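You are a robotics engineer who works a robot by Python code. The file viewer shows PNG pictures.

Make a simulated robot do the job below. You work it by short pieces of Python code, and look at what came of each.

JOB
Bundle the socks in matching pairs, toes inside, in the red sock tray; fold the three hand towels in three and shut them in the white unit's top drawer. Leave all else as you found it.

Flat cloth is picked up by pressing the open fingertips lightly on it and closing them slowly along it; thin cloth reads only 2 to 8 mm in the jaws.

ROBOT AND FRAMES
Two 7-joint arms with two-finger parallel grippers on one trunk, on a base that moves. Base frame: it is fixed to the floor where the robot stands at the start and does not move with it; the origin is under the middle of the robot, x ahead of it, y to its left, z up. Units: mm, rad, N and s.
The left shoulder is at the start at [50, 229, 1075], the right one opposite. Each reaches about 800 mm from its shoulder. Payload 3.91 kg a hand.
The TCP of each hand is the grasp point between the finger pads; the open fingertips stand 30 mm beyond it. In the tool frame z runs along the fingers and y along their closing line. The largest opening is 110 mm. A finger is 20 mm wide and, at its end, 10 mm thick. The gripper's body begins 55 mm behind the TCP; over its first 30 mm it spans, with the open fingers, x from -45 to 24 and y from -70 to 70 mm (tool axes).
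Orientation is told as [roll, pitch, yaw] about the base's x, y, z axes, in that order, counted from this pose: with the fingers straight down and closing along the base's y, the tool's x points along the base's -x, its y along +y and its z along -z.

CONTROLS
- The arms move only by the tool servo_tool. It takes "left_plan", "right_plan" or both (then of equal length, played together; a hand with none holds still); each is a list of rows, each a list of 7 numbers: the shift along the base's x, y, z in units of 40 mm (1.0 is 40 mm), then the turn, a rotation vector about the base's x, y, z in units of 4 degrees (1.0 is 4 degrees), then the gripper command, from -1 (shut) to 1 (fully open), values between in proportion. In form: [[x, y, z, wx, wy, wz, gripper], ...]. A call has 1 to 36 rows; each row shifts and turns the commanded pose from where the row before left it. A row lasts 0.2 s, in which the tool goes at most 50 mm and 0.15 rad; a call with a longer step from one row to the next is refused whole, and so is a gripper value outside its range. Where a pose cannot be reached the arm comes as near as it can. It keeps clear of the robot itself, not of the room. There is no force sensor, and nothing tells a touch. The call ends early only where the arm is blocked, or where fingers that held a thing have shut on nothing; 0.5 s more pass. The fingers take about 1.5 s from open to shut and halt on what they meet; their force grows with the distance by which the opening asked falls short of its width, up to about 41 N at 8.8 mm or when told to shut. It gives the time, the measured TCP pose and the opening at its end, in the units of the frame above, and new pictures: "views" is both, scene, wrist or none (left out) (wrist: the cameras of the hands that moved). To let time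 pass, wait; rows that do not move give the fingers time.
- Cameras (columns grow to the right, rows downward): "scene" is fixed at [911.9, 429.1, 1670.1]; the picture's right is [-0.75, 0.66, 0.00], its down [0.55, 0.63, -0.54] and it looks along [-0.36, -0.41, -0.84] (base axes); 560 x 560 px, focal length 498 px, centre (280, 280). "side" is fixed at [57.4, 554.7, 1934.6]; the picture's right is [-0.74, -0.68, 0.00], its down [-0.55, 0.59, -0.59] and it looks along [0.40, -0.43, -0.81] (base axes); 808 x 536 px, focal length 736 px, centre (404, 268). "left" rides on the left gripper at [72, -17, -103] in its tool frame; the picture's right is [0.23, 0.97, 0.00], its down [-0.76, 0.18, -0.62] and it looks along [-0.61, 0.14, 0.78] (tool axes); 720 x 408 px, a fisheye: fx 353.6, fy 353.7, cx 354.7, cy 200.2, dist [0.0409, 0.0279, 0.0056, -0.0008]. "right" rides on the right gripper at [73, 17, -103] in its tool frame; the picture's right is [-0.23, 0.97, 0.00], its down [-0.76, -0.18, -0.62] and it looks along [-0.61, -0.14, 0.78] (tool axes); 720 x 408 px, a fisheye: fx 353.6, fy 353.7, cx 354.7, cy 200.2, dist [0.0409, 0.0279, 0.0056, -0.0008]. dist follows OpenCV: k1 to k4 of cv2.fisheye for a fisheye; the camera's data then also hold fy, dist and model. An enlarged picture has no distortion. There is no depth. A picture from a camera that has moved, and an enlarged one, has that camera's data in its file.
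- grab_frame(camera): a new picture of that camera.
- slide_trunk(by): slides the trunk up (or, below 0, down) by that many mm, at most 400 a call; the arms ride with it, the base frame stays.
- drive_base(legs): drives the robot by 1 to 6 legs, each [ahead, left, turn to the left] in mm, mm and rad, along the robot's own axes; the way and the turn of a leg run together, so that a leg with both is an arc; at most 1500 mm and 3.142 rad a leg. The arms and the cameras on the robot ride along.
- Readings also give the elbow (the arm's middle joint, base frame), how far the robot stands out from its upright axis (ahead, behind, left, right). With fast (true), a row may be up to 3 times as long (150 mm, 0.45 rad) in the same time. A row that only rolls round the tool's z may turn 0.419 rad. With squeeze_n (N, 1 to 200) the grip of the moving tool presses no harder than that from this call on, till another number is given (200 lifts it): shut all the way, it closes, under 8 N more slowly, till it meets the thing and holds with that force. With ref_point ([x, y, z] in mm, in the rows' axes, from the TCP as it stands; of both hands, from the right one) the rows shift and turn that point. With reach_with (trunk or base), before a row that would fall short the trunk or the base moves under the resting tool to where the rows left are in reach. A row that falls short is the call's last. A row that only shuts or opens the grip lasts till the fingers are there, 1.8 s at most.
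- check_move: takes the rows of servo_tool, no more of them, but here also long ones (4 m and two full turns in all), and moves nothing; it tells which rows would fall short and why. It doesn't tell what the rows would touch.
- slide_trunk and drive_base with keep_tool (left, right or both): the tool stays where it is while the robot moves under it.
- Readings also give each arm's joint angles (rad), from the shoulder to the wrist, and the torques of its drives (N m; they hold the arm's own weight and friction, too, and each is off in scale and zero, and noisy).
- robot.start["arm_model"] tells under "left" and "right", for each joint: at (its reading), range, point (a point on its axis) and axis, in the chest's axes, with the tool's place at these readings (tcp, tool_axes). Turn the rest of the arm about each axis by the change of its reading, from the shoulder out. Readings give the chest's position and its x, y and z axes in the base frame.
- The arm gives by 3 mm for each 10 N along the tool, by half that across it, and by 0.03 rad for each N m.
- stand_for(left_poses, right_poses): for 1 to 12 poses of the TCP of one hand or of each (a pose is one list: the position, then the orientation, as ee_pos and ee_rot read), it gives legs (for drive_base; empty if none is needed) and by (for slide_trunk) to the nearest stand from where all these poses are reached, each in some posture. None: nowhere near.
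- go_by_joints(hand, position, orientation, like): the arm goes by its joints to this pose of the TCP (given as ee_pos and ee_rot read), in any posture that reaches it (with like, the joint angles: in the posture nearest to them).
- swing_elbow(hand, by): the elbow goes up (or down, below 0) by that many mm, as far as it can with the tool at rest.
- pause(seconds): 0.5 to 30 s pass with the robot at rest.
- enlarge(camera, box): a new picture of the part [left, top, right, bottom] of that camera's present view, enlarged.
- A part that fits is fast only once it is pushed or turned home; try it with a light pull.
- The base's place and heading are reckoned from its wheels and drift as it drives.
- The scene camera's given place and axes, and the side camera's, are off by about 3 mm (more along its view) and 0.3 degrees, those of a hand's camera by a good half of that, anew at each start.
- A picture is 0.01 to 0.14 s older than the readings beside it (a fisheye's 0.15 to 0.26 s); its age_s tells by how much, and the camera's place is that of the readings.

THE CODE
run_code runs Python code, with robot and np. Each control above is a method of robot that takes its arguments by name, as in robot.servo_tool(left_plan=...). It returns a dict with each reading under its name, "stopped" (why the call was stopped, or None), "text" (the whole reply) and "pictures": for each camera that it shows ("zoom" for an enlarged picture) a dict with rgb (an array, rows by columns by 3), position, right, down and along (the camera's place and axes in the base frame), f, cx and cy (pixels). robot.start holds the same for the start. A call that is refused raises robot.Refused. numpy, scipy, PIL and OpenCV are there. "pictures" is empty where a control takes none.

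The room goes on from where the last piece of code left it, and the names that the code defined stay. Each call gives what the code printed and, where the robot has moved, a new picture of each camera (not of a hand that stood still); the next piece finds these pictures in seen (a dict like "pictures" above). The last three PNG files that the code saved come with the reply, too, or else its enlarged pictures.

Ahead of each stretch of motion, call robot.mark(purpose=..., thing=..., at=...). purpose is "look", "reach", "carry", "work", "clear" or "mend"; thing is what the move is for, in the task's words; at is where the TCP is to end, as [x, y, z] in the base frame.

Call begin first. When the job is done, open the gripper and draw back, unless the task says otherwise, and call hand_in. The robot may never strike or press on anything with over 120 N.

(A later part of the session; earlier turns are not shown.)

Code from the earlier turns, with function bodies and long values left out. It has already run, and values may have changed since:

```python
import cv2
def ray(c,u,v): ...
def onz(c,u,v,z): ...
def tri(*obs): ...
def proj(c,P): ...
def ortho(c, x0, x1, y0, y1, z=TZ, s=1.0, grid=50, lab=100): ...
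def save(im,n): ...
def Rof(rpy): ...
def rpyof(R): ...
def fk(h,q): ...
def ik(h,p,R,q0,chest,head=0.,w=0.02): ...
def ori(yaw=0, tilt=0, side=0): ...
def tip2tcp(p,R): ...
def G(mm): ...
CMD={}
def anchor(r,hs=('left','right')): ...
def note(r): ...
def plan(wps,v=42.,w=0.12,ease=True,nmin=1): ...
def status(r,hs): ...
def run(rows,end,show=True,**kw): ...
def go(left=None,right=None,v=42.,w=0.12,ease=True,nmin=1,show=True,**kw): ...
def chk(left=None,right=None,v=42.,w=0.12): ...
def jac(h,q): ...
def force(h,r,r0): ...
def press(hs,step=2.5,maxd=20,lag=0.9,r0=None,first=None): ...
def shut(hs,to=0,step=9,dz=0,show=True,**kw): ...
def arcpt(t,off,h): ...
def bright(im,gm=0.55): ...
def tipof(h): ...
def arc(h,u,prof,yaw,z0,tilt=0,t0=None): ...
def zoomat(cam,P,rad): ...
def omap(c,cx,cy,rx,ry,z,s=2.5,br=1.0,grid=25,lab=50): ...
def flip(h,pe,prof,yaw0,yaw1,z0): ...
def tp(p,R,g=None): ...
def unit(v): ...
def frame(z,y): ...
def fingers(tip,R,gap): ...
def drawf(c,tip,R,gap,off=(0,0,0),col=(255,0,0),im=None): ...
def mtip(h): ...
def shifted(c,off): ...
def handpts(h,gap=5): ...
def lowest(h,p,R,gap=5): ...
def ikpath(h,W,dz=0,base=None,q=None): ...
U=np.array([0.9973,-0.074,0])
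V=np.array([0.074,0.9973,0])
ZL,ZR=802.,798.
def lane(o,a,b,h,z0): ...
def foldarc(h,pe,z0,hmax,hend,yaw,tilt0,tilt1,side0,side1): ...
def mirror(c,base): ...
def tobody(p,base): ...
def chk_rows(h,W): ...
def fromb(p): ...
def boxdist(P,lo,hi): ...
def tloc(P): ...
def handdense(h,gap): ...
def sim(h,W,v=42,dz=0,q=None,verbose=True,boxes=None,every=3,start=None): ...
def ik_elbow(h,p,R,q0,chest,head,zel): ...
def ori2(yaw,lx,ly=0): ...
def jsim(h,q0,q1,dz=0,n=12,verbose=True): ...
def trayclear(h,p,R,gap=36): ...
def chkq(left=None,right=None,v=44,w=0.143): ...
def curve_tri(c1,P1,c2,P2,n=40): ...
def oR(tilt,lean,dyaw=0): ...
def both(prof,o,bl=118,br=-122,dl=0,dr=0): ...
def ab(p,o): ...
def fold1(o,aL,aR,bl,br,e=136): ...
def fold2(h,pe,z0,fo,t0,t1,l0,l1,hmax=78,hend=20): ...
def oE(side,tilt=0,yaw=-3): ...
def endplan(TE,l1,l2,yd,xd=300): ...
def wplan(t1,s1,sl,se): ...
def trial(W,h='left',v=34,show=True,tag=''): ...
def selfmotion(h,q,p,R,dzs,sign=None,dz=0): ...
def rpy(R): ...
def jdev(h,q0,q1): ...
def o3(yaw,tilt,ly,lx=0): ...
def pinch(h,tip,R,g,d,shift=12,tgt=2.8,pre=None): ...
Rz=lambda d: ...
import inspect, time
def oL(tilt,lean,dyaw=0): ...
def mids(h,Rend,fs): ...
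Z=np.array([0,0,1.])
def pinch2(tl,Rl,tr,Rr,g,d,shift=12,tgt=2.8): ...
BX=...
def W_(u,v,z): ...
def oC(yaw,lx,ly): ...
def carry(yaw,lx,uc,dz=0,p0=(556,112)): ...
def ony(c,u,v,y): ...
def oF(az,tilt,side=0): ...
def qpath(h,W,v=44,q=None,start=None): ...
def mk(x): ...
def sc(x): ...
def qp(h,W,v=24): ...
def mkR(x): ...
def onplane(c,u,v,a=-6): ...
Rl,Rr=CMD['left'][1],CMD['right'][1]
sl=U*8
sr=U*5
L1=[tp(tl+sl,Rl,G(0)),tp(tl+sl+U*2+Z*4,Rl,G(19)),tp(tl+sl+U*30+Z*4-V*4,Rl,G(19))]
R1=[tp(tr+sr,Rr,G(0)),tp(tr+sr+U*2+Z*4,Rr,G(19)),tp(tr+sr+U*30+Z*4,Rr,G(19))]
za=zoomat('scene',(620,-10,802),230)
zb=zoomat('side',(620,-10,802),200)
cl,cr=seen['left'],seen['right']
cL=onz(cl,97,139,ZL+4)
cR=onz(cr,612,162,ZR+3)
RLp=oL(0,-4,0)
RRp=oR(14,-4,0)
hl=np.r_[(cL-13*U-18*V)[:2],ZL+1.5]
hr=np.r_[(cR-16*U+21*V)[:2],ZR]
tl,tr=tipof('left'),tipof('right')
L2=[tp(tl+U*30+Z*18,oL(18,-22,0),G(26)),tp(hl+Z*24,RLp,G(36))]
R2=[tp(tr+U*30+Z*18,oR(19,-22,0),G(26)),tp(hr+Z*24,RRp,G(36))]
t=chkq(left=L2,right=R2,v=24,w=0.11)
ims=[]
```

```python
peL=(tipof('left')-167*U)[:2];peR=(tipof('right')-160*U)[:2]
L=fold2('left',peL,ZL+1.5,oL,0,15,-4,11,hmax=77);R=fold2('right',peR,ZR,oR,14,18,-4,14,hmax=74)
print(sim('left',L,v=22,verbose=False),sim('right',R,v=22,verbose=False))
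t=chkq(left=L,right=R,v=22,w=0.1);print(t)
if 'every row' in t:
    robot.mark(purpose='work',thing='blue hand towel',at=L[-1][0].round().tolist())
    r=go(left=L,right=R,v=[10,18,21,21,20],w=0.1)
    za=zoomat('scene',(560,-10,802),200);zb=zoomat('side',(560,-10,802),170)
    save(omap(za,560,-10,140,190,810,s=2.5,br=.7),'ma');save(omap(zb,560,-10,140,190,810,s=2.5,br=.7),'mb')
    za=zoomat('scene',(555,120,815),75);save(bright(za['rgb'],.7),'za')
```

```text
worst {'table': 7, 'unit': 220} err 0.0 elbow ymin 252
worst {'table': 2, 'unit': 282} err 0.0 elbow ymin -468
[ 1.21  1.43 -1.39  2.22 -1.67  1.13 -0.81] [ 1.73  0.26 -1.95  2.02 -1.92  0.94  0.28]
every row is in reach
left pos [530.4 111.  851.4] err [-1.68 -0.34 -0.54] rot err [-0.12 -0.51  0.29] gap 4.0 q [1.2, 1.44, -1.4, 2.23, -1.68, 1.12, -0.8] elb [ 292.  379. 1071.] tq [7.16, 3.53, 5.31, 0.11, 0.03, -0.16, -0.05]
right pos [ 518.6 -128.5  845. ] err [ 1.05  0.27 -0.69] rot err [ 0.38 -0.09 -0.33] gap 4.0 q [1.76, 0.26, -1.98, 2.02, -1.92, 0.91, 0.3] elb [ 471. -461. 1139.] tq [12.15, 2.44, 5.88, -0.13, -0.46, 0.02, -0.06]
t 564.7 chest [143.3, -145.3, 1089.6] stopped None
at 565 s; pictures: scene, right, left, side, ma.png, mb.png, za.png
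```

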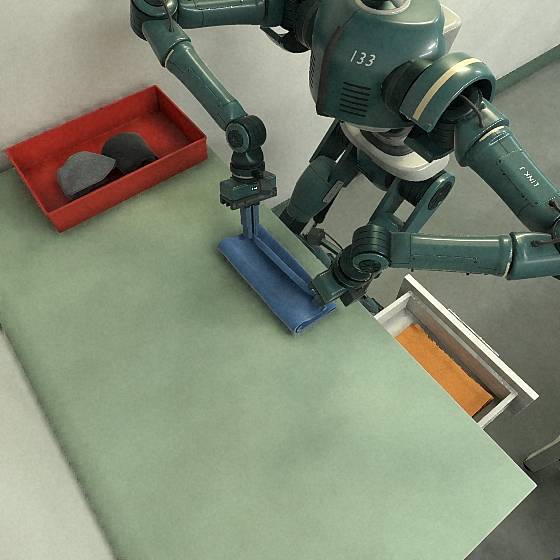

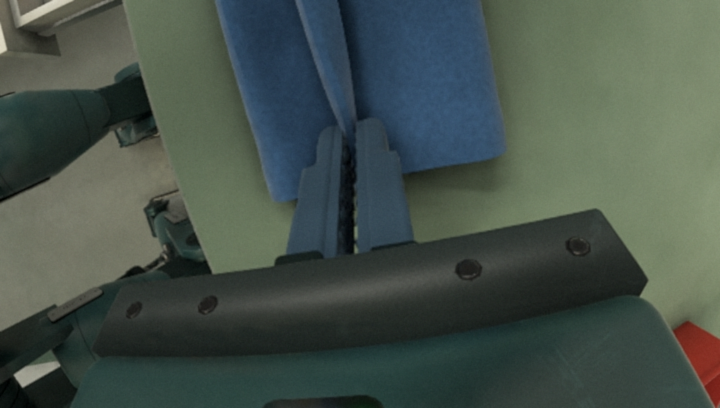

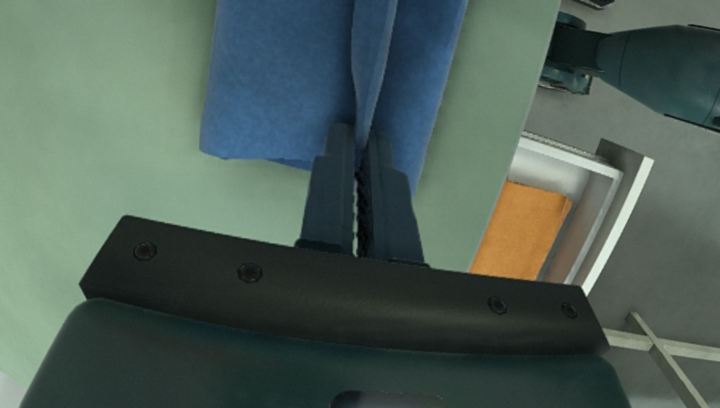

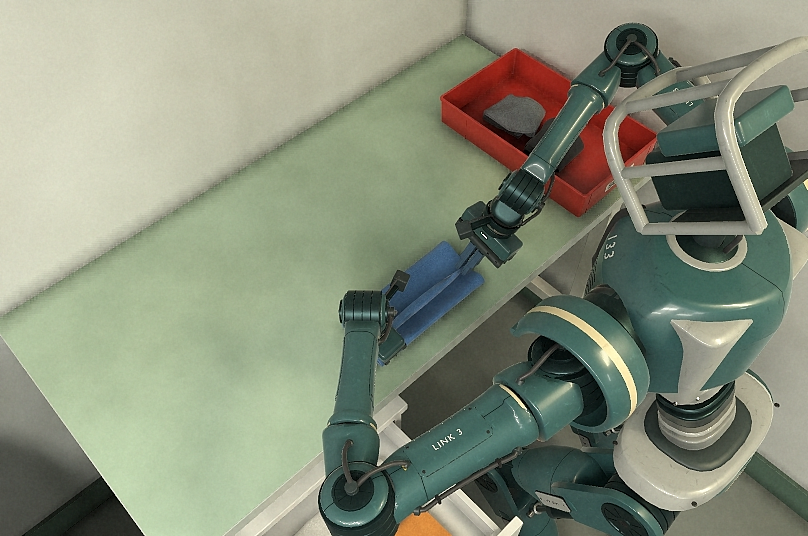

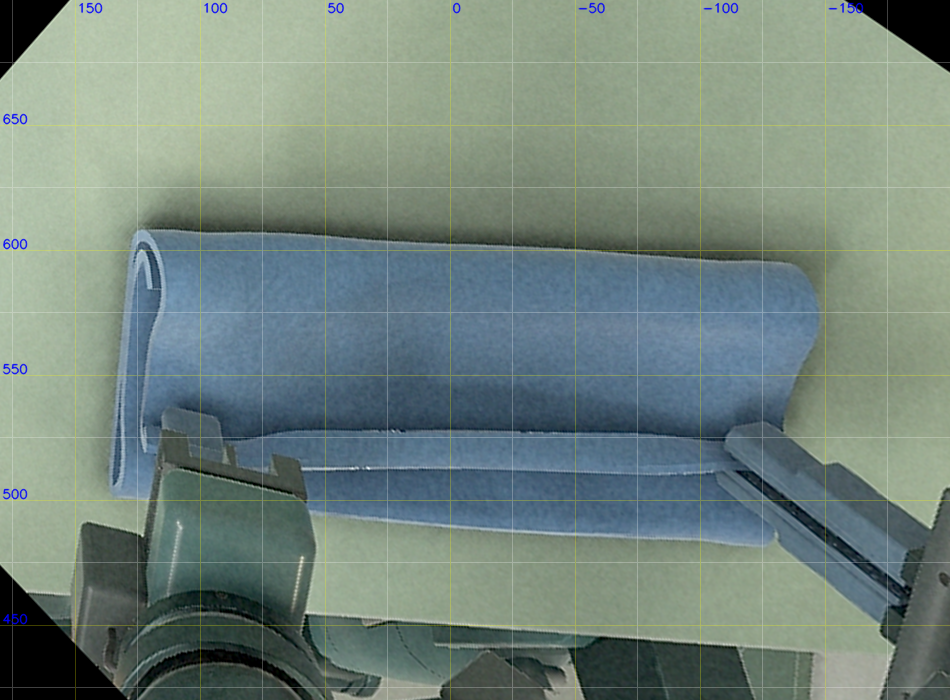

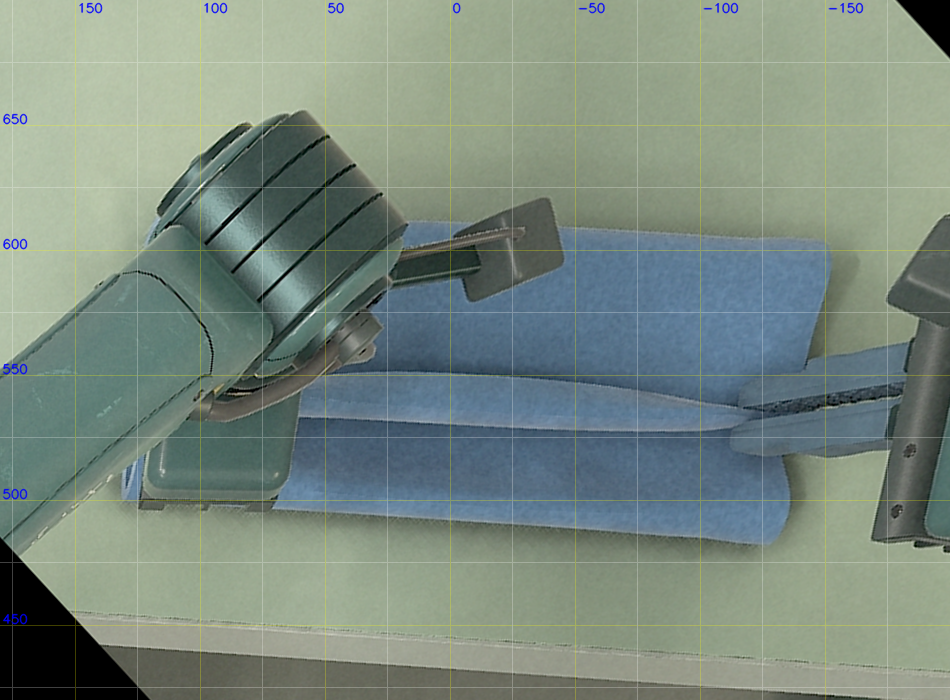

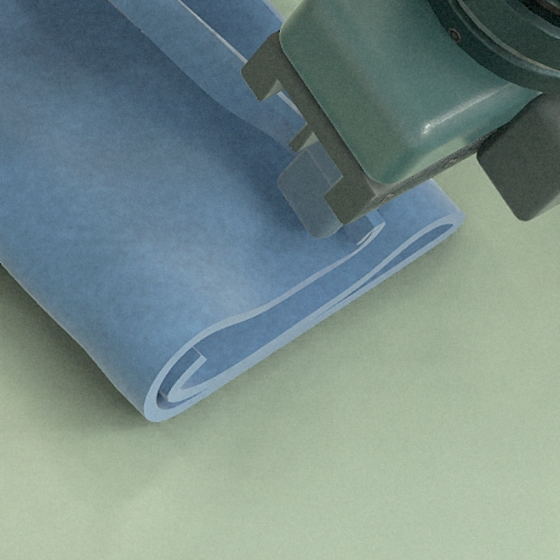

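```python
tl,tr=tipof('left'),tipof('right')
Rl,Rr=CMD['left'][1],CMD['right'][1]
L=[tp(tl+U*1+Z*5,Rl,G(19)),tp(tl-U*34+Z*4,oL(15,16,0),G(19)),tp(tl-U*36+Z*28,oL(15,16,0),G(22))]
R=[tp(tr+U*1+Z*5,Rr,G(19)),tp(tr-U*34+Z*4,oR(18,17,0),G(19)),tp(tr-U*36+Z*28,oR(18,17,0),G(22))]
t=chkq(left=L,right=R,v=12,w=0.1);print(t)
robot.mark(purpose='clear',thing='blue hand towel',at=L[-1][0].round().tolist())
r=go(left=L,right=R,v=[1.8,10,14],w=0.1,ease=False)
time.sleep(1)
za=zoomat('scene',(560,-10,802),200);zb=zoomat('side',(560,-10,802),170)
save(omap(za,560,-10,140,190,810,s=2.5,br=.7),'ma');save(omap(zb,560,-10,140,190,810,s=2.5,br=.7),'mb')
za=zoomat('scene',(555,120,815),75);save(bright(za['rgb'],.7),'za')
```

```text
every row is in reach
left pos [492.8 114.2 878.9] err [-0.93  0.02 -0.45] rot err [-0.06 -0.24  0.31] gap 21.2 q [1.2, 1.6, -1.35, 2.42, -1.71, 1.08, -0.77] elb [ 245.  388. 1089.] tq [4.67, 2.96, 4.53, -0.33, -0.06, -0.39, -0.02]
right pos [ 481.8 -126.4  872.1] err [ 1.59 -0.4  -1.19] rot err [ 0.14 -0.38 -0.32] gap 22.0 q [1.83, 0.24, -1.94, 2.17, -1.98, 1.0, 0.48] elb [ 468. -456. 1158.] tq [11.17, 2.13, 5.71, -0.2, -0.4, -0.06, -0.09]
t 567.4 chest [143.2, -145.2, 1088.2] stopped None
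at 567 s; pictures: scene, right, left, side, ma.png, mb.png, za.png
```

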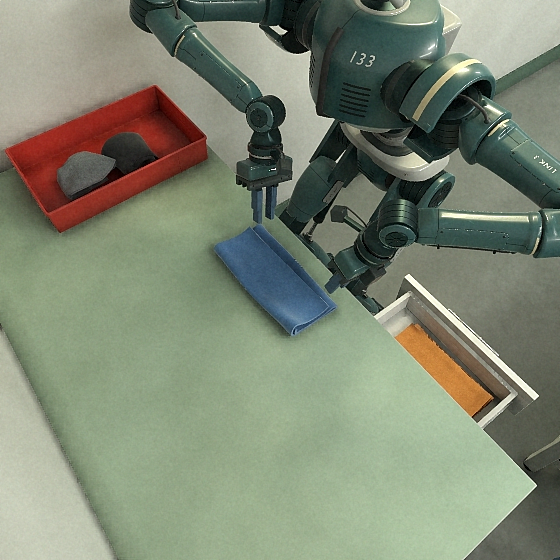

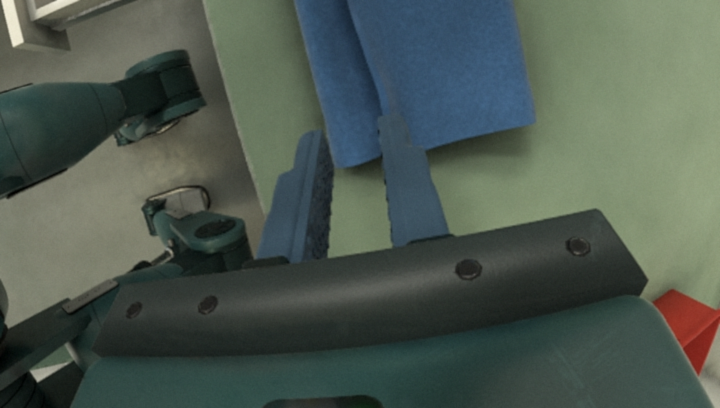

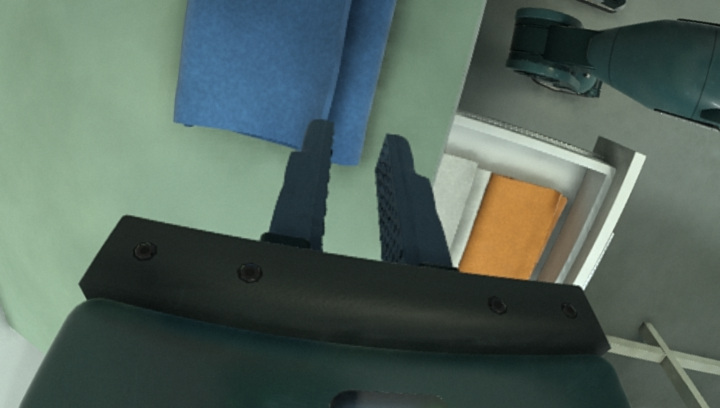

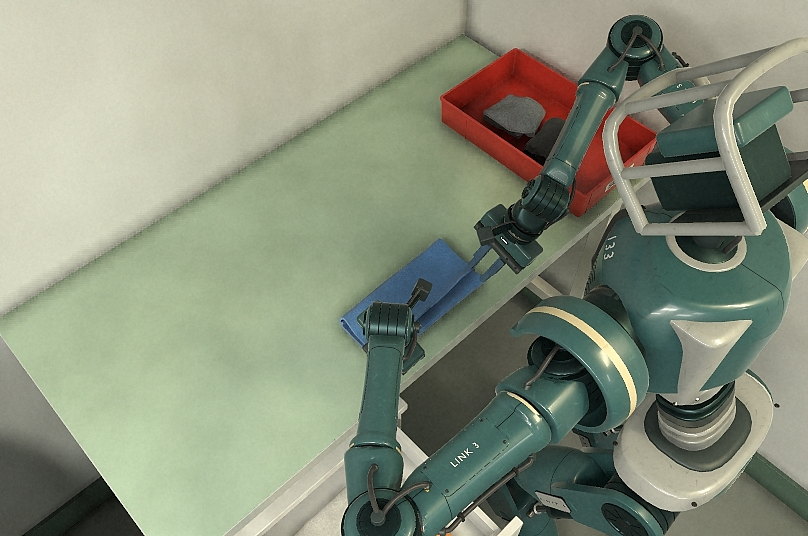

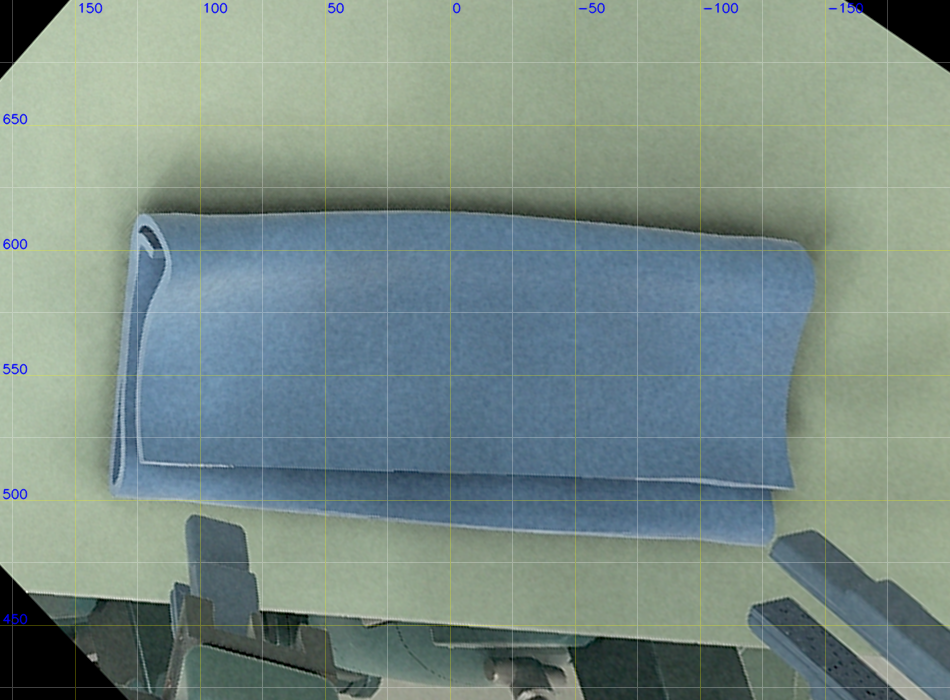

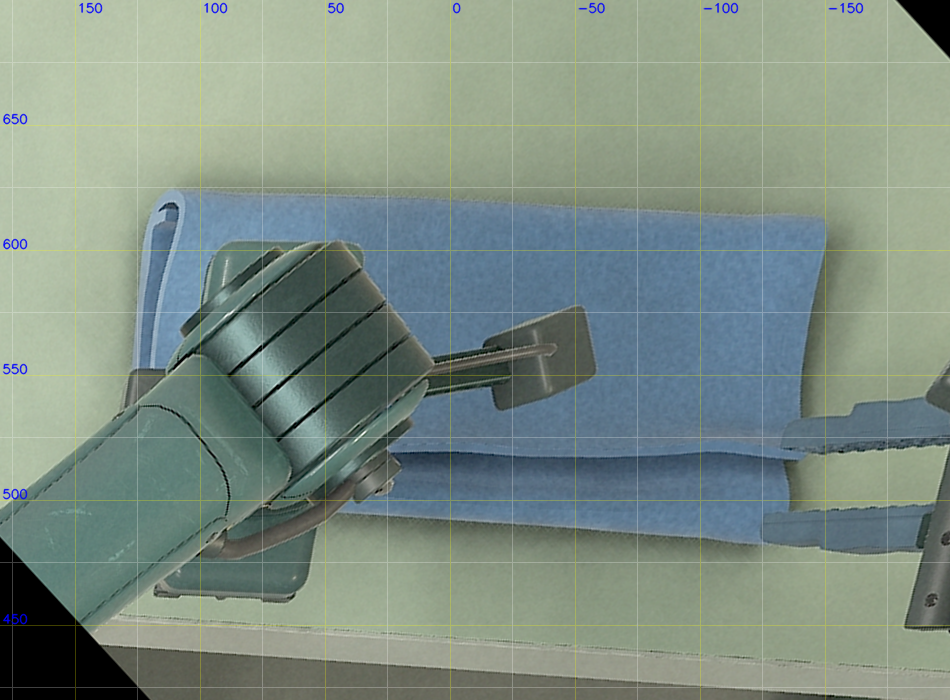

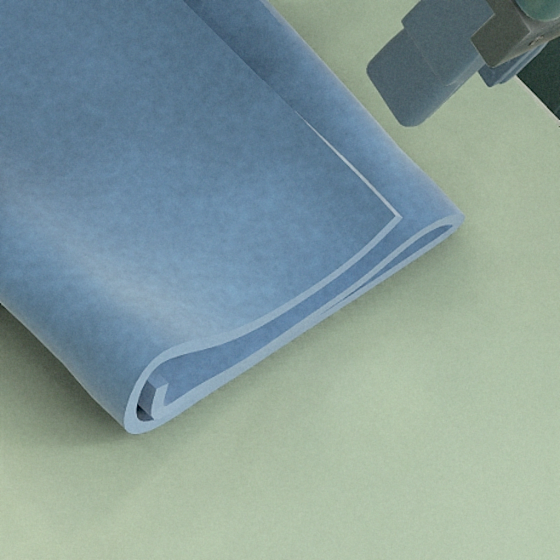

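```python
RP=oC(-184,6,-10)
pP=np.array([561,104.5,807.0])
WL=[tp((528,108,860),oC(-228,12,-12),G(34)),tp(pP+[-2,4,30],RP,G(46))]
WR=[tp((488,-150,900),oR(20,18,0),G(50)),tp((492,-205,950),oR(20,22,0),G(80))]
q=sim('left',WL,v=30,verbose=False);print(q);q=sim('right',WR,v=30,every=1);print(q)
t=chkq(left=WL,right=WR,v=30,w=0.135);print(t)
```

```text
worst {'table': 27, 'unit': 240} err 0.0 elbow ymin 364
[ 1.25  1.3  -1.33  2.1  -1.63  1.35  0.78]
1 [ 488.66 -123.55  858.87] [1.86, 0.27, -1.92, 2.2, -1.94, 1.0, 0.44] 0.0 [ 462.39 -465.74 1166.99] {'table': 46, 'unit': 322}
2 [ 488.04 -137.75  883.13] [1.91, 0.35, -1.89, 2.25, -1.88, 1.0, 0.4] 0.0 [ 450.47 -487.67 1180.73] {'table': 68, 'unit': 349}
3 [ 488.19 -154.23  905.03] [1.96, 0.43, -1.86, 2.3, -1.82, 1.0, 0.34] 0.0 [ 436.07 -510.6  1191.64] {'table': 87, 'unit': 375}
4 [ 489.34 -173.61  925.08] [2.01, 0.51, -1.84, 2.34, -1.78, 1.01, 0.29] 0.0 [ 419.36 -532.77 1201.06] {'table': 105, 'unit': 400}
5 [ 491.12 -195.56  943.3 ] [2.05, 0.61, -1.83, 2.38, -1.73, 1.03, 0.22] 0.0 [ 399.4  -557.09 1206.27] {'table': 120, 'unit': 425}
6 [ 492. -205.  950.] [2.07, 0.65, -1.83, 2.39, -1.71, 1.03, 0.18] 0.0 [ 390.5  -567.17 1207.05] {'table': 125, 'unit': 435}
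worst {'table': 46, 'unit': 322} err 0.0 elbow ymin -567
[ 2.07  0.65 -1.83  2.39 -1.71  1.03  0.18]
every row is in reach
at 567 s; pictures: scene, side
```

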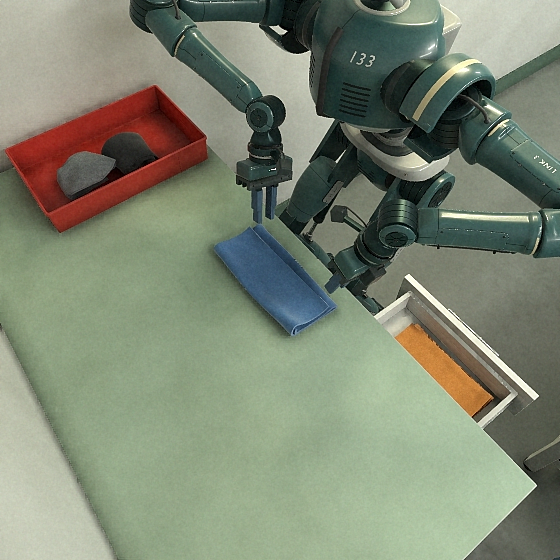

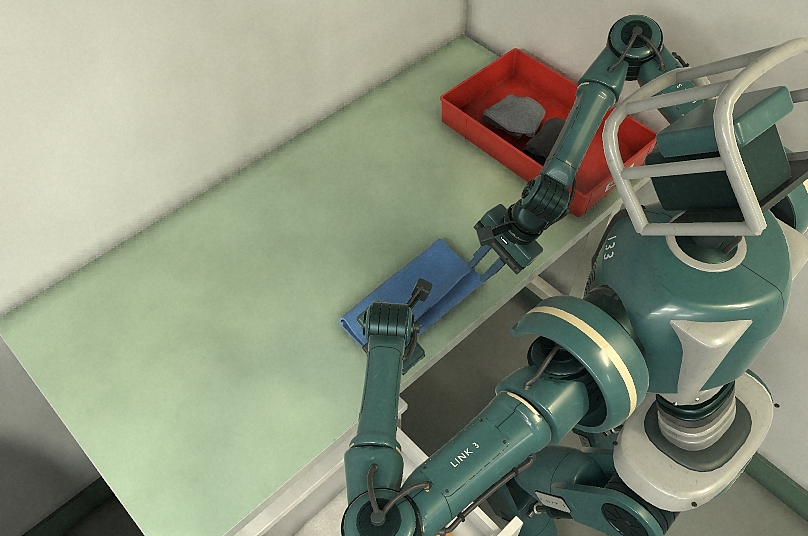

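```python
WR=[tp((492,-140,895),oR(16,14,0),G(60)),tp((502,-170,960),oR(12,12,0),G(110))]
q=sim('right',WR,v=30,verbose=False);print(q)
t=chkq(left=WL,right=WR,v=30,w=0.135);print(t)
if 'every row' in t:
    robot.mark(purpose='reach',thing='blue hand towel',at=tip2tcp(pP,RP).round().tolist())
    r=go(left=WL,right=WR,v=30,w=0.135,views='wrist')
    z=robot.enlarge(camera='left',box=[200,0,520,260])['pictures']['zoom'];save(drawf(z,pP,RP,46,im=bright(z['rgb'],.7)),'w')
```

```text
worst {'table': 45, 'unit': 320} err 0.0 elbow ymin -508
[ 2.04  0.43 -1.73  2.12 -1.41  1.2   0.08]
every row is in reach
left pos [555.  113.9 865.6] err [-1.31 -0.02 -0.78] rot err [0.53 0.25 0.07] gap 47.2 q [1.29, 1.3, -1.39, 2.11, -1.63, 1.35, 0.79] elb [ 332.  364. 1065.] tq [9.16, 3.08, 5.71, 0.32, 0.01, -0.17, -0.05]
right pos [ 497.  -176.   987.7] err [ 1.54 -0.23 -1.  ] rot err [ 0.47 -0.24 -0.05] gap 110.0 q [2.05, 0.43, -1.76, 2.12, -1.42, 1.17, 0.08] elb [ 425. -509. 1221.] tq [11.27, 1.34, 5.96, -1.56, -0.28, -0.1, -0.08]
t 570.8 chest [143.3, -145.2, 1089.4] stopped None
at 571 s; pictures: scene, right, left, side, w.png
```

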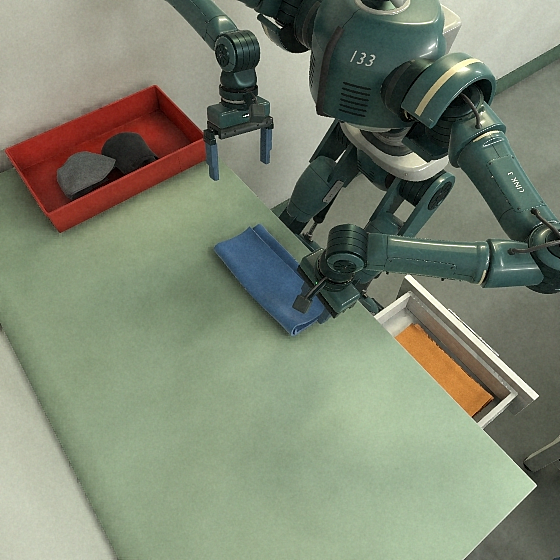

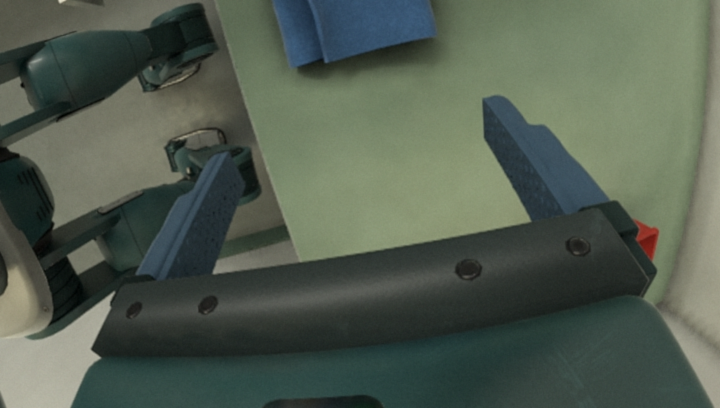

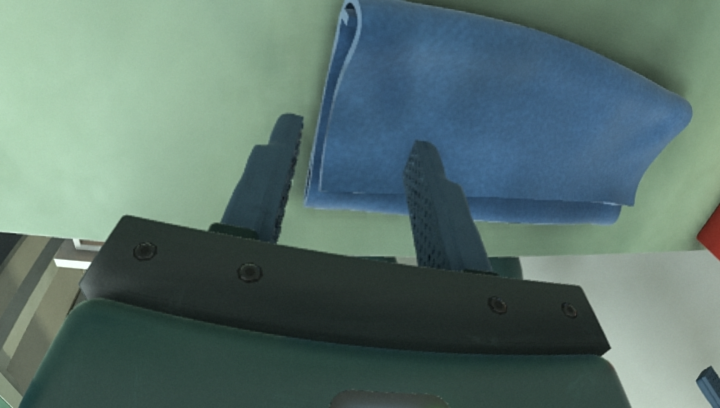

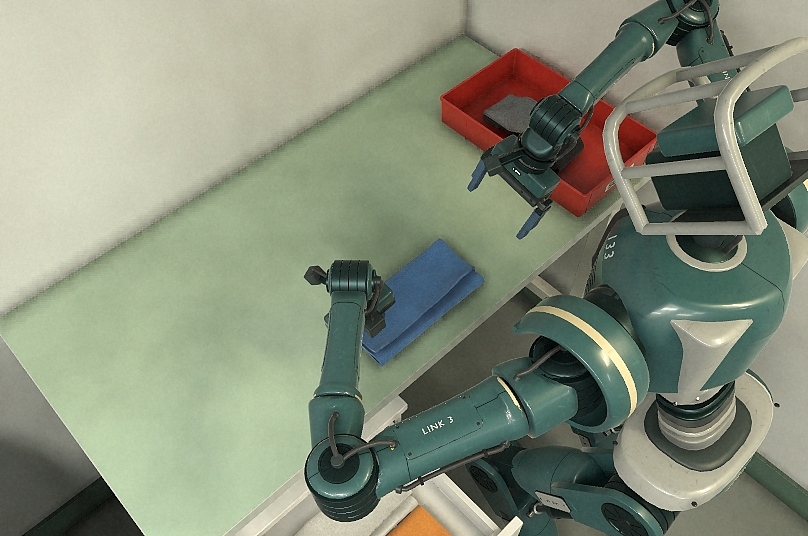

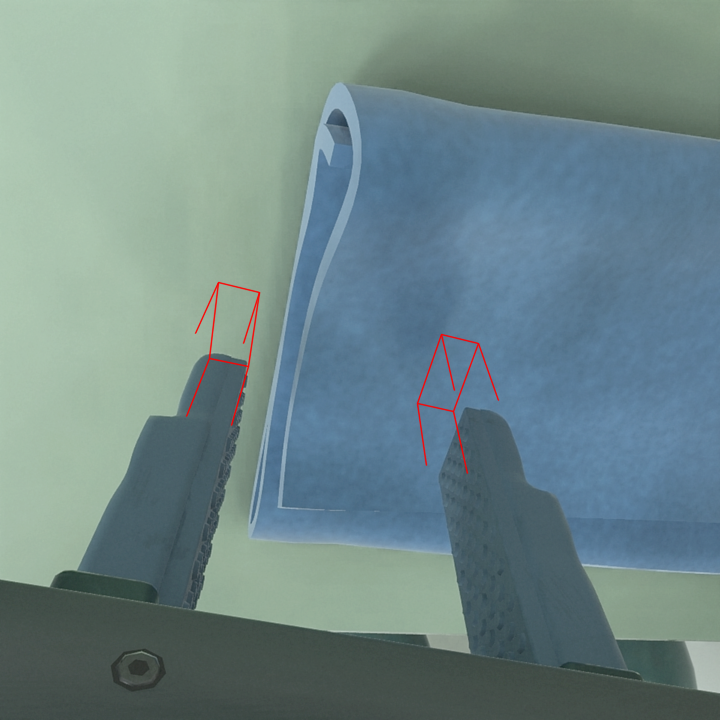

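```python
pP=np.array([562,103.5,805.8])
r=go(left=[tp(pP,RP,G(46))],v=10,views='wrist');im0=r['pictures']['left']['rgb']
e=np.array(r['left_ee_pos'])-CMD['left'][0];dz=float(np.clip(e[2]-2.0,-3,1.5));print(dz)
a=CMD['left'][0].copy()
r=go(left=[(a-V*2.4+Z*(dz-.2),None,G(40)),(a-V*14+Z*(dz-1.2),None,G(9)),(None,None,G(0))],v=2.3,ease=False,views='wrist')
z=robot.enlarge(camera='left',box=[230,10,490,250])['pictures']['zoom']['rgb']
save(bright(np.hstack([cv2.resize(im0[0:260,200:520],(886,720)),z]),.7),'z1')
za=zoomat('scene',(555,100,815),70);save(bright(za['rgb'],.7),'za')
```

```text
left pos [558.  109.2 835.9] err [-1.31  0.28  0.72] rot err [ 0.51  0.02 -0.05] gap 47.2 q [1.23, 1.27, -1.42, 2.08, -1.7, 1.28, 0.8] elb [ 338.  361. 1056.] tq [6.97, 2.08, 4.32, 0.0, -0.13, -0.27, 0.04]
t 572.1 chest [143.0, -145.3, 1089.5] stopped None
-1.2823350681028387
left pos [558.2  94.3 838.5] err [-0.07 -0.66  5.8 ] rot err [ 0.2  -0.36 -0.08] gap 9.2 q [1.24, 1.24, -1.41, 2.09, -1.71, 1.28, 0.84] elb [ 347.  356. 1053.] tq [4.18, 2.24, 1.22, -0.34, -0.12, 0.26, -0.02]
t 574.3 chest [142.4, -145.6, 1089.6] stopped None
at 575 s; pictures: scene, left, side, z1.png, za.png
```

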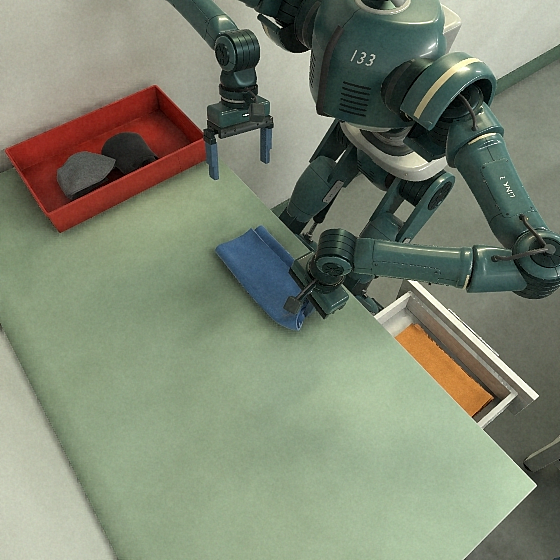

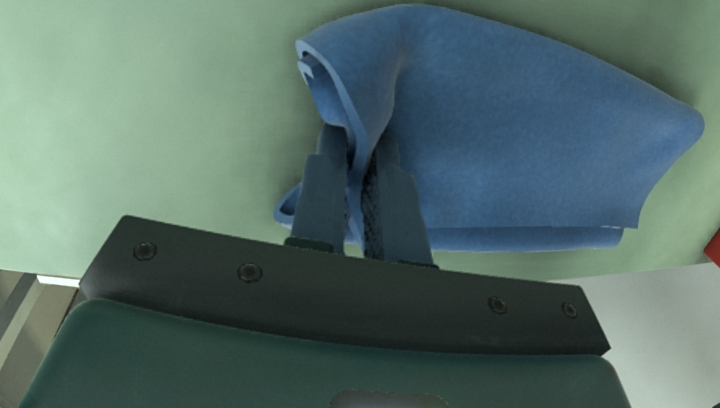

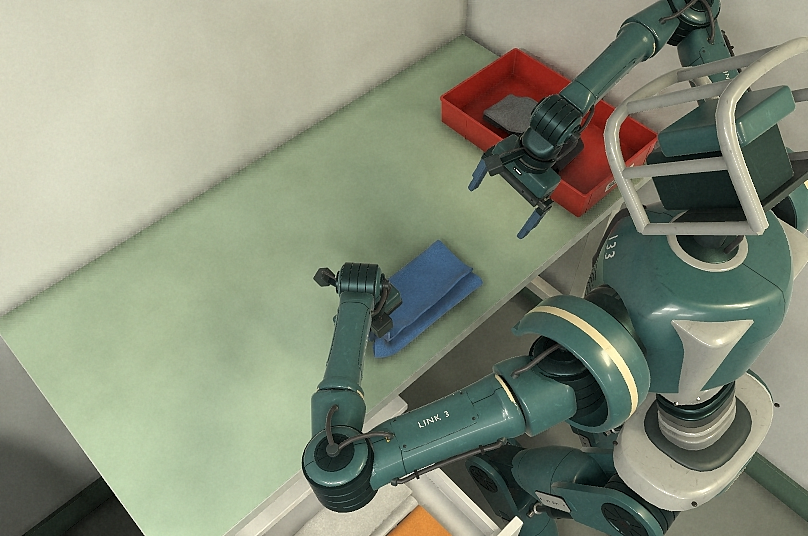

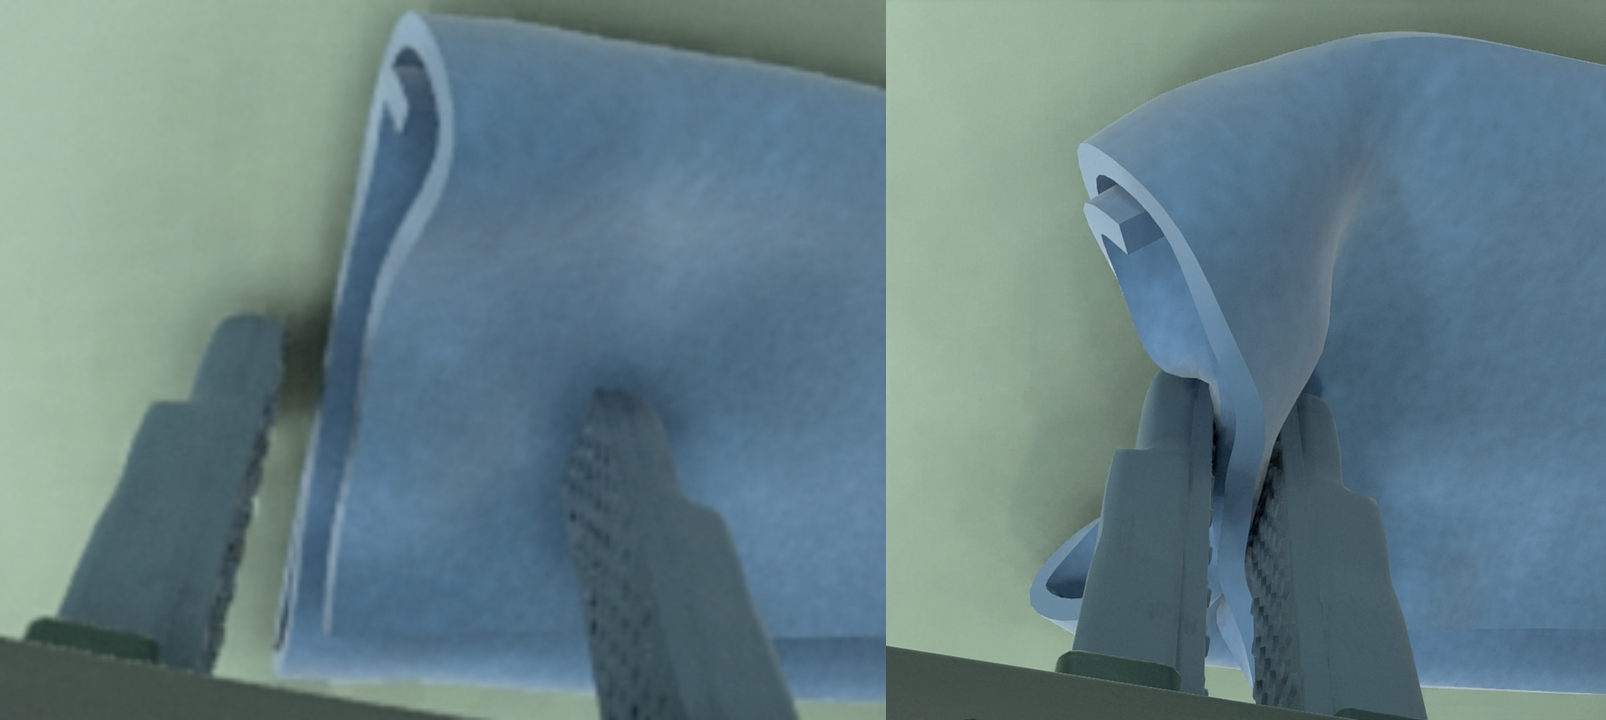

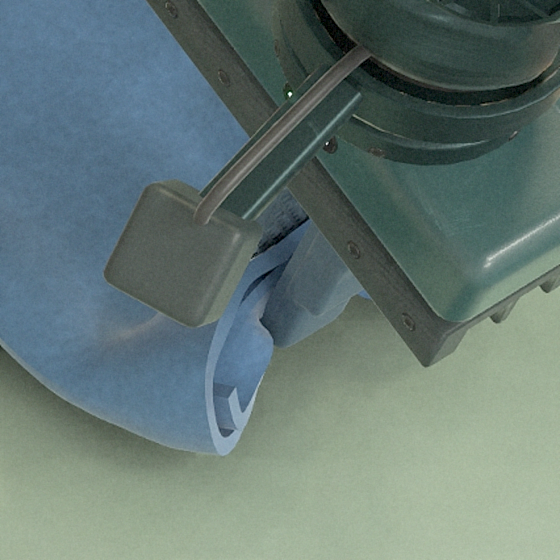

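```python
yaw=-184.2;uc=-163
t0=tipof('left');print(t0)
W=[tp((562,80,872),oC(yaw,6,-19)),tp((557,68,972),oC(yaw,6,-27)),tp((538,92,1046),oC(yaw,6,-30)),tp((465,152,1054),oC(yaw,6,-33)),tp(W_(-100,205,1035),oC(yaw,6,-34)),tp(W_(-150,215,940),oC(yaw,6,-32)),tp(W_(uc,200,800),oC(yaw,6,-28))]
W2=[tp(W_(uc,191,765),oC(yaw,6,-26)),tp(W_(uc,187,744),oC(yaw,6,-25)),tp(W_(uc,220,712),oC(yaw,6,-24)),tp(W_(uc,285,650),oC(yaw,6,-22)),tp(W_(uc,350,589),oC(yaw,6,-20)),tp(W_(uc,388,557),oC(yaw,6,-19)),tp(W_(uc,399,535),oC(yaw,6,-17))]
sim('left',W+W2,v=26,every=3,boxes=BX)
t=chkq(left=W+W2,v=40);print(t)
```

```text
[560.96  89.54 803.32]
3 [562.04  81.08 864.34] [1.3, 1.3, -1.32, 2.08, -1.48, 1.3, 0.74] 0.0 [ 333.01  363.2  1066.85] {'table': 57, 'utop': 248, 'wL': 458, 'wR': 310, 'front': 436}
6 [559.26  70.39 942.69] [1.41, 1.31, -1.22, 2.06, -1.26, 1.4, 0.73] 0.0 [ 330.71  364.96 1081.09] {'table': 135, 'utop': 326, 'wL': 481, 'wR': 388, 'front': 447}
9 [ 548.32   78.56 1025.02] [1.55, 1.32, -1.11, 1.99, -1.08, 1.56, 0.75] 0.0 [ 328.14  366.08 1096.13] {'table': 216, 'utop': 407, 'wL': 496, 'wR': 469, 'front': 451}
12 [ 509.69  117.92 1051.4 ] [1.58, 1.49, -1.06, 2.01, -0.94, 1.63, 0.66] 0.0 [ 276.95  382.01 1099.66] {'table': 242, 'utop': 433, 'wL': 497, 'wR': 483, 'front': 451}
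15 [ 442.74  167.16 1052.98] [1.61, 1.78, -1.07, 2.1, -0.79, 1.69, 0.5] 0.0 [ 185.1   388.35 1097.48] {'table': 245, 'utop': 439, 'wL': 497, 'wR': 482, 'front': 451}
18 [ 374.44  207.12 1039.67] [1.66, 2.07, -1.14, 2.16, -0.72, 1.79, 0.31] 0.0 [  99.18  368.95 1085.48] {'table': 245, 'utop': 438, 'wL': 502, 'wR': 480, 'front': 448}
21 [329.65 221.95 990.75] [1.72, 2.3, -1.3, 2.26, -0.81, 1.79, 0.12] 0.0 [  38.74  336.92 1066.86] {'table': 221, 'utop': 407, 'wL': 488, 'wR': 443, 'front': 413}
24 [308.88 225.   912.61] [1.74, 2.46, -1.58, 2.34, -1.04, 1.68, -0.07] 0.0 [   3.14  307.14 1050.37] {'table': 178, 'utop': 347, 'wL': 416, 'wR': 367, 'front': 333}
27 [300.92 216.99 835.16] [1.75, 2.52, -1.88, 2.37, -1.3, 1.51, -0.17] 0.0 [  -9.68  292.6  1039.65] {'table': 152, 'utop': 288, 'wL': 352, 'wR': 291, 'front': 256}
30 [298.47 201.18 759.28] [1.79, 2.52, -2.2, 2.37, -1.59, 1.32, -0.17] 0.0 [  -7.63  290.68 1024.71] {'table': 98, 'utop': 237, 'wL': 299, 'wR': 214, 'front': 184}
33 [301.57 242.92 700.96] [1.87, 2.47, -2.34, 2.15, -1.66, 1.23, -0.3] 0.0 [   7.8   299.73 1007.27] {'table': 78, 'utop': 207, 'wL': 232, 'wR': 178, 'front': 131}
36 [305.73 299.03 647.4 ] [1.99, 2.4, -2.45, 1.87, -1.65, 1.18, -0.47] 0.0 [ 31.92 311.12 985.72] {'table': 80, 'utop': 185, 'wL': 161, 'wR': 178, 'front': 88}
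39 [309.92 355.4  594.11] [2.24, 2.43, -2.54, 1.54, -1.72, 1.24, -0.67] 0.0 [ 59.77 303.25 936.19] {'table': 85, 'utop': 148, 'wL': 95, 'wR': 209, 'front': 65}
42 [313.67 405.91 545.07] [2.53, 2.48, -2.54, 1.2, -1.89, 1.31, -0.9] 0.0 [102.77 288.22 886.78] {'table': 104, 'utop': 124, 'wL': 39, 'wR': 241, 'front': 29}
43 [313.97 409.98 535.  ] [2.56, 2.49, -2.54, 1.15, -1.92, 1.3, -0.92] 0.0 [108.97 284.38 879.79] {'table': 110, 'utop': 121, 'wL': 33, 'wR': 240, 'front': 24}
worst {'table': 10, 'utop': 121, 'wL': 33, 'wR': 174, 'front': 24} err 0.0 elbow ymin 284
every row is in reach
at 578 s; pictures: scene, side
```

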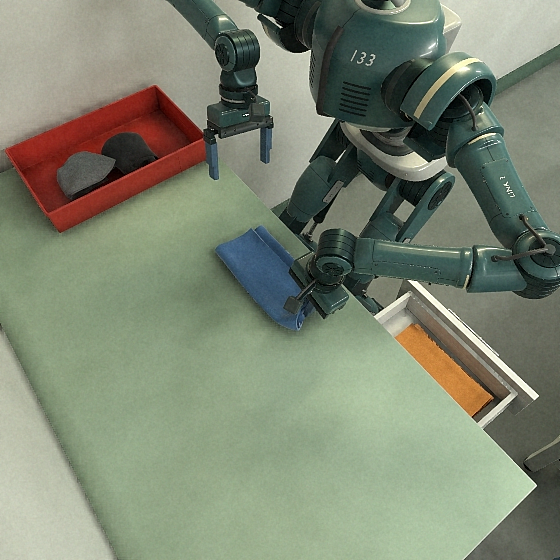

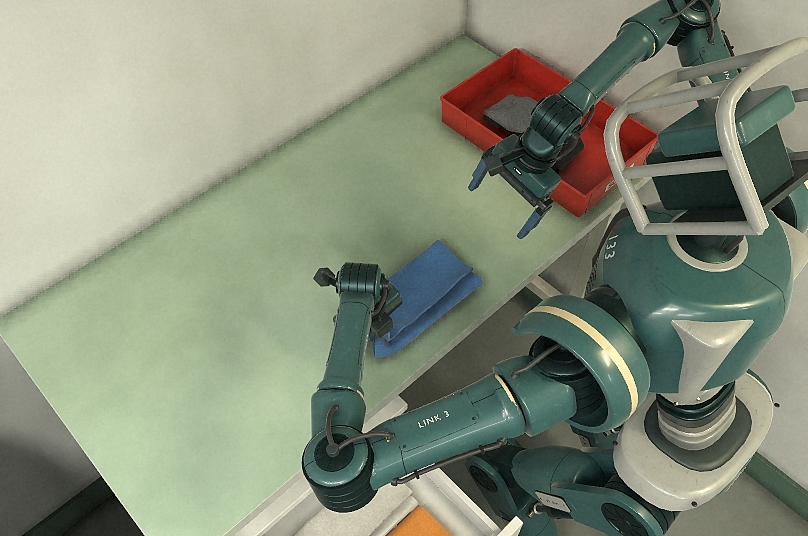

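```python
W[-1]=tp(W_(-156,202,825),oC(yaw,6,-28))
robot.mark(purpose='carry',thing='blue hand towel',at=W2[-1][0].round().tolist())
r=go(left=W,v=[18,24,26,28,28,26,20],w=0.1)
time.sleep(2.5)
za=zoomat('scene',(310,210,700),190);save(bright(za['rgb'],.8),'za')
z=robot.enlarge(camera='left',box=[170,0,450,270])['pictures']['zoom'];save(bright(z['rgb'],.8),'z1')
```

```text
left pos [303.6 227.4 850.6] err [-1.05  0.15 -0.74] rot err [-0.02 -0.15 -0.01] gap 8.4 q [1.58, 2.46, -1.88, 2.39, -1.29, 1.33, -0.19] elb [  -1.  306. 1081.] tq [-2.82, 0.17, 4.06, 0.44, 0.41, -0.11, -0.04]
t 584.6 chest [143.0, -145.2, 1089.8] stopped None
at 585 s; pictures: scene, left, side, za.png, z1.png
```

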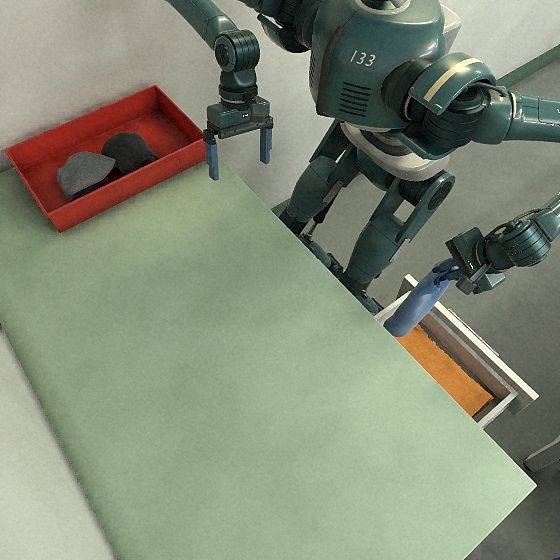

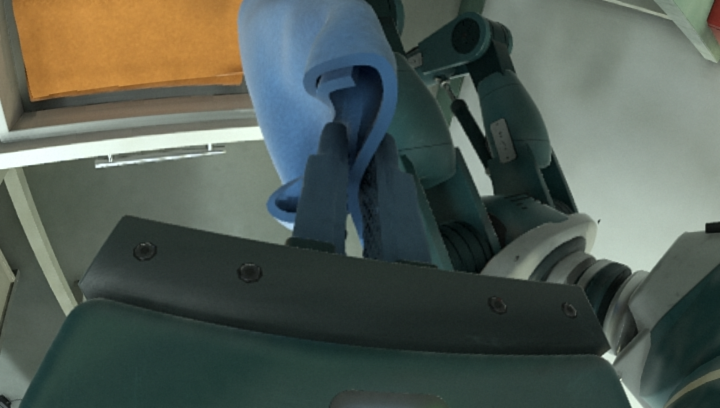

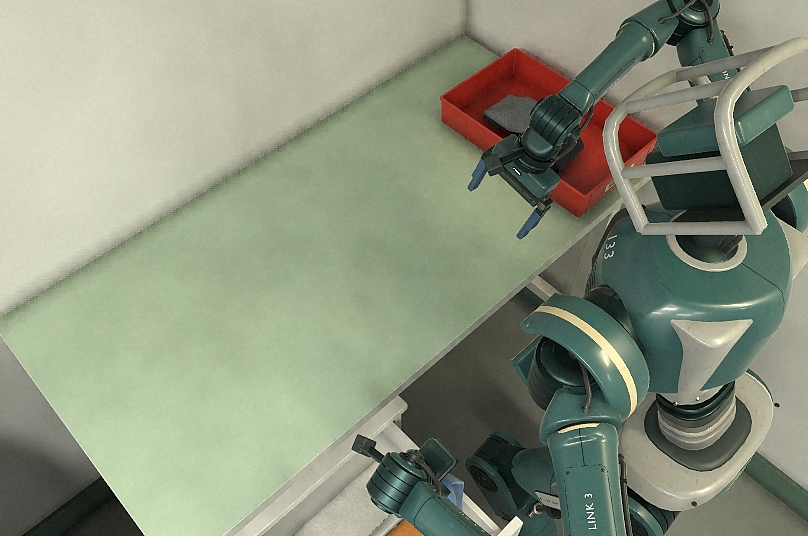

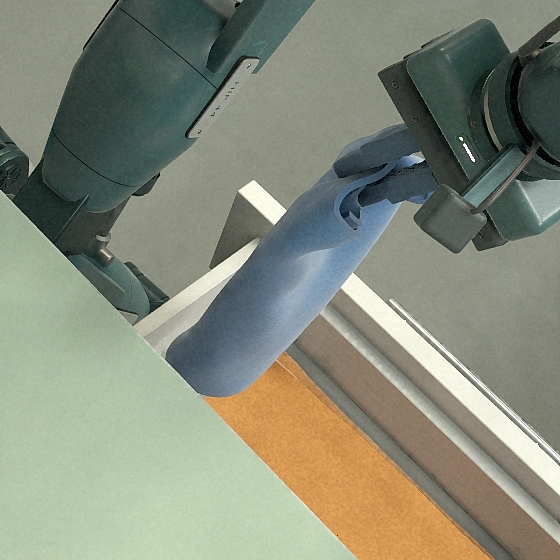

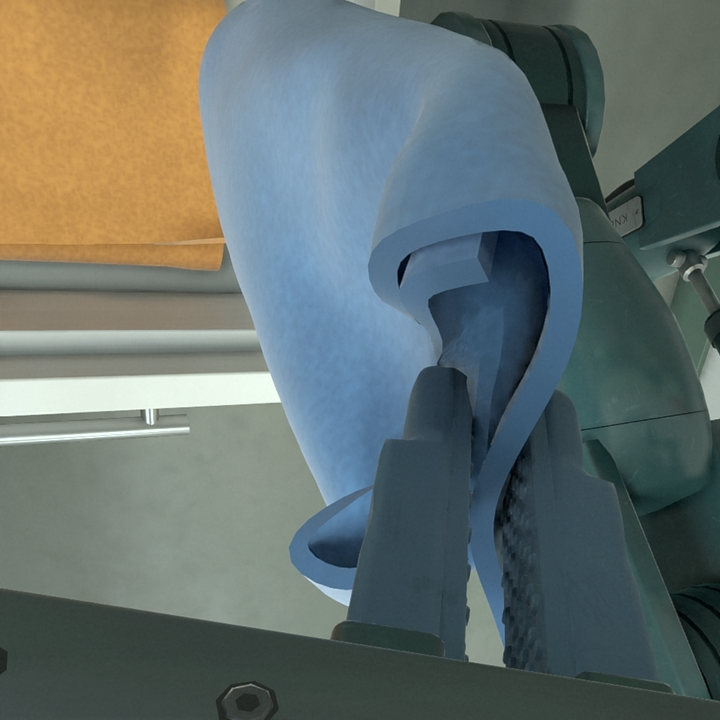

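```python
for uv in[(168,350),(185,385),(205,397),(240,393),(280,355)]: print('scene',uv,[onz(za,*uv,zz).round().tolist() for zz in(595,620,650)])
for uv in[(250,2),(215,35),(200,90),(225,240),(275,390)]: print('wrist',uv,[onz(z,*uv,zz).round().tolist() for zz in(595,620,650,700)])
zb=zoomat('side',(310,210,640),150);save(bright(zb['rgb'],.8),'zb')
```

```text
scene (168, 350) [[349.0, 170.0, 595.0], [362.0, 176.0, 620.0], [378.0, 183.0, 650.0]]
scene (185, 385) [[360.0, 196.0, 595.0], [373.0, 202.0, 620.0], [388.0, 208.0, 650.0]]
scene (205, 397) [[357.0, 212.0, 595.0], [370.0, 217.0, 620.0], [385.0, 223.0, 650.0]]
scene (240, 393) [[336.0, 226.0, 595.0], [349.0, 231.0, 620.0], [366.0, 236.0, 650.0]]
scene (280, 355) [[292.0, 225.0, 595.0], [307.0, 229.0, 620.0], [324.0, 235.0, 650.0]]
wrist (250, 2) [[358.0, 196.0, 595.0], [359.0, 202.0, 620.0], [361.0, 210.0, 650.0], [362.0, 223.0, 700.0]]
wrist (215, 35) [[347.0, 210.0, 595.0], [349.0, 215.0, 620.0], [351.0, 221.0, 650.0], [354.0, 232.0, 700.0]]
wrist (200, 90) [[329.0, 217.0, 595.0], [332.0, 221.0, 620.0], [336.0, 227.0, 650.0], [342.0, 237.0, 700.0]]
wrist (225, 240) [[274.0, 212.0, 595.0], [281.0, 217.0, 620.0], [289.0, 223.0, 650.0], [303.0, 234.0, 700.0]]
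wrist (275, 390) [[203.0, 193.0, 595.0], [215.0, 200.0, 620.0], [230.0, 208.0, 650.0], [254.0, 221.0, 700.0]]
at 585 s; pictures: zb.png
```

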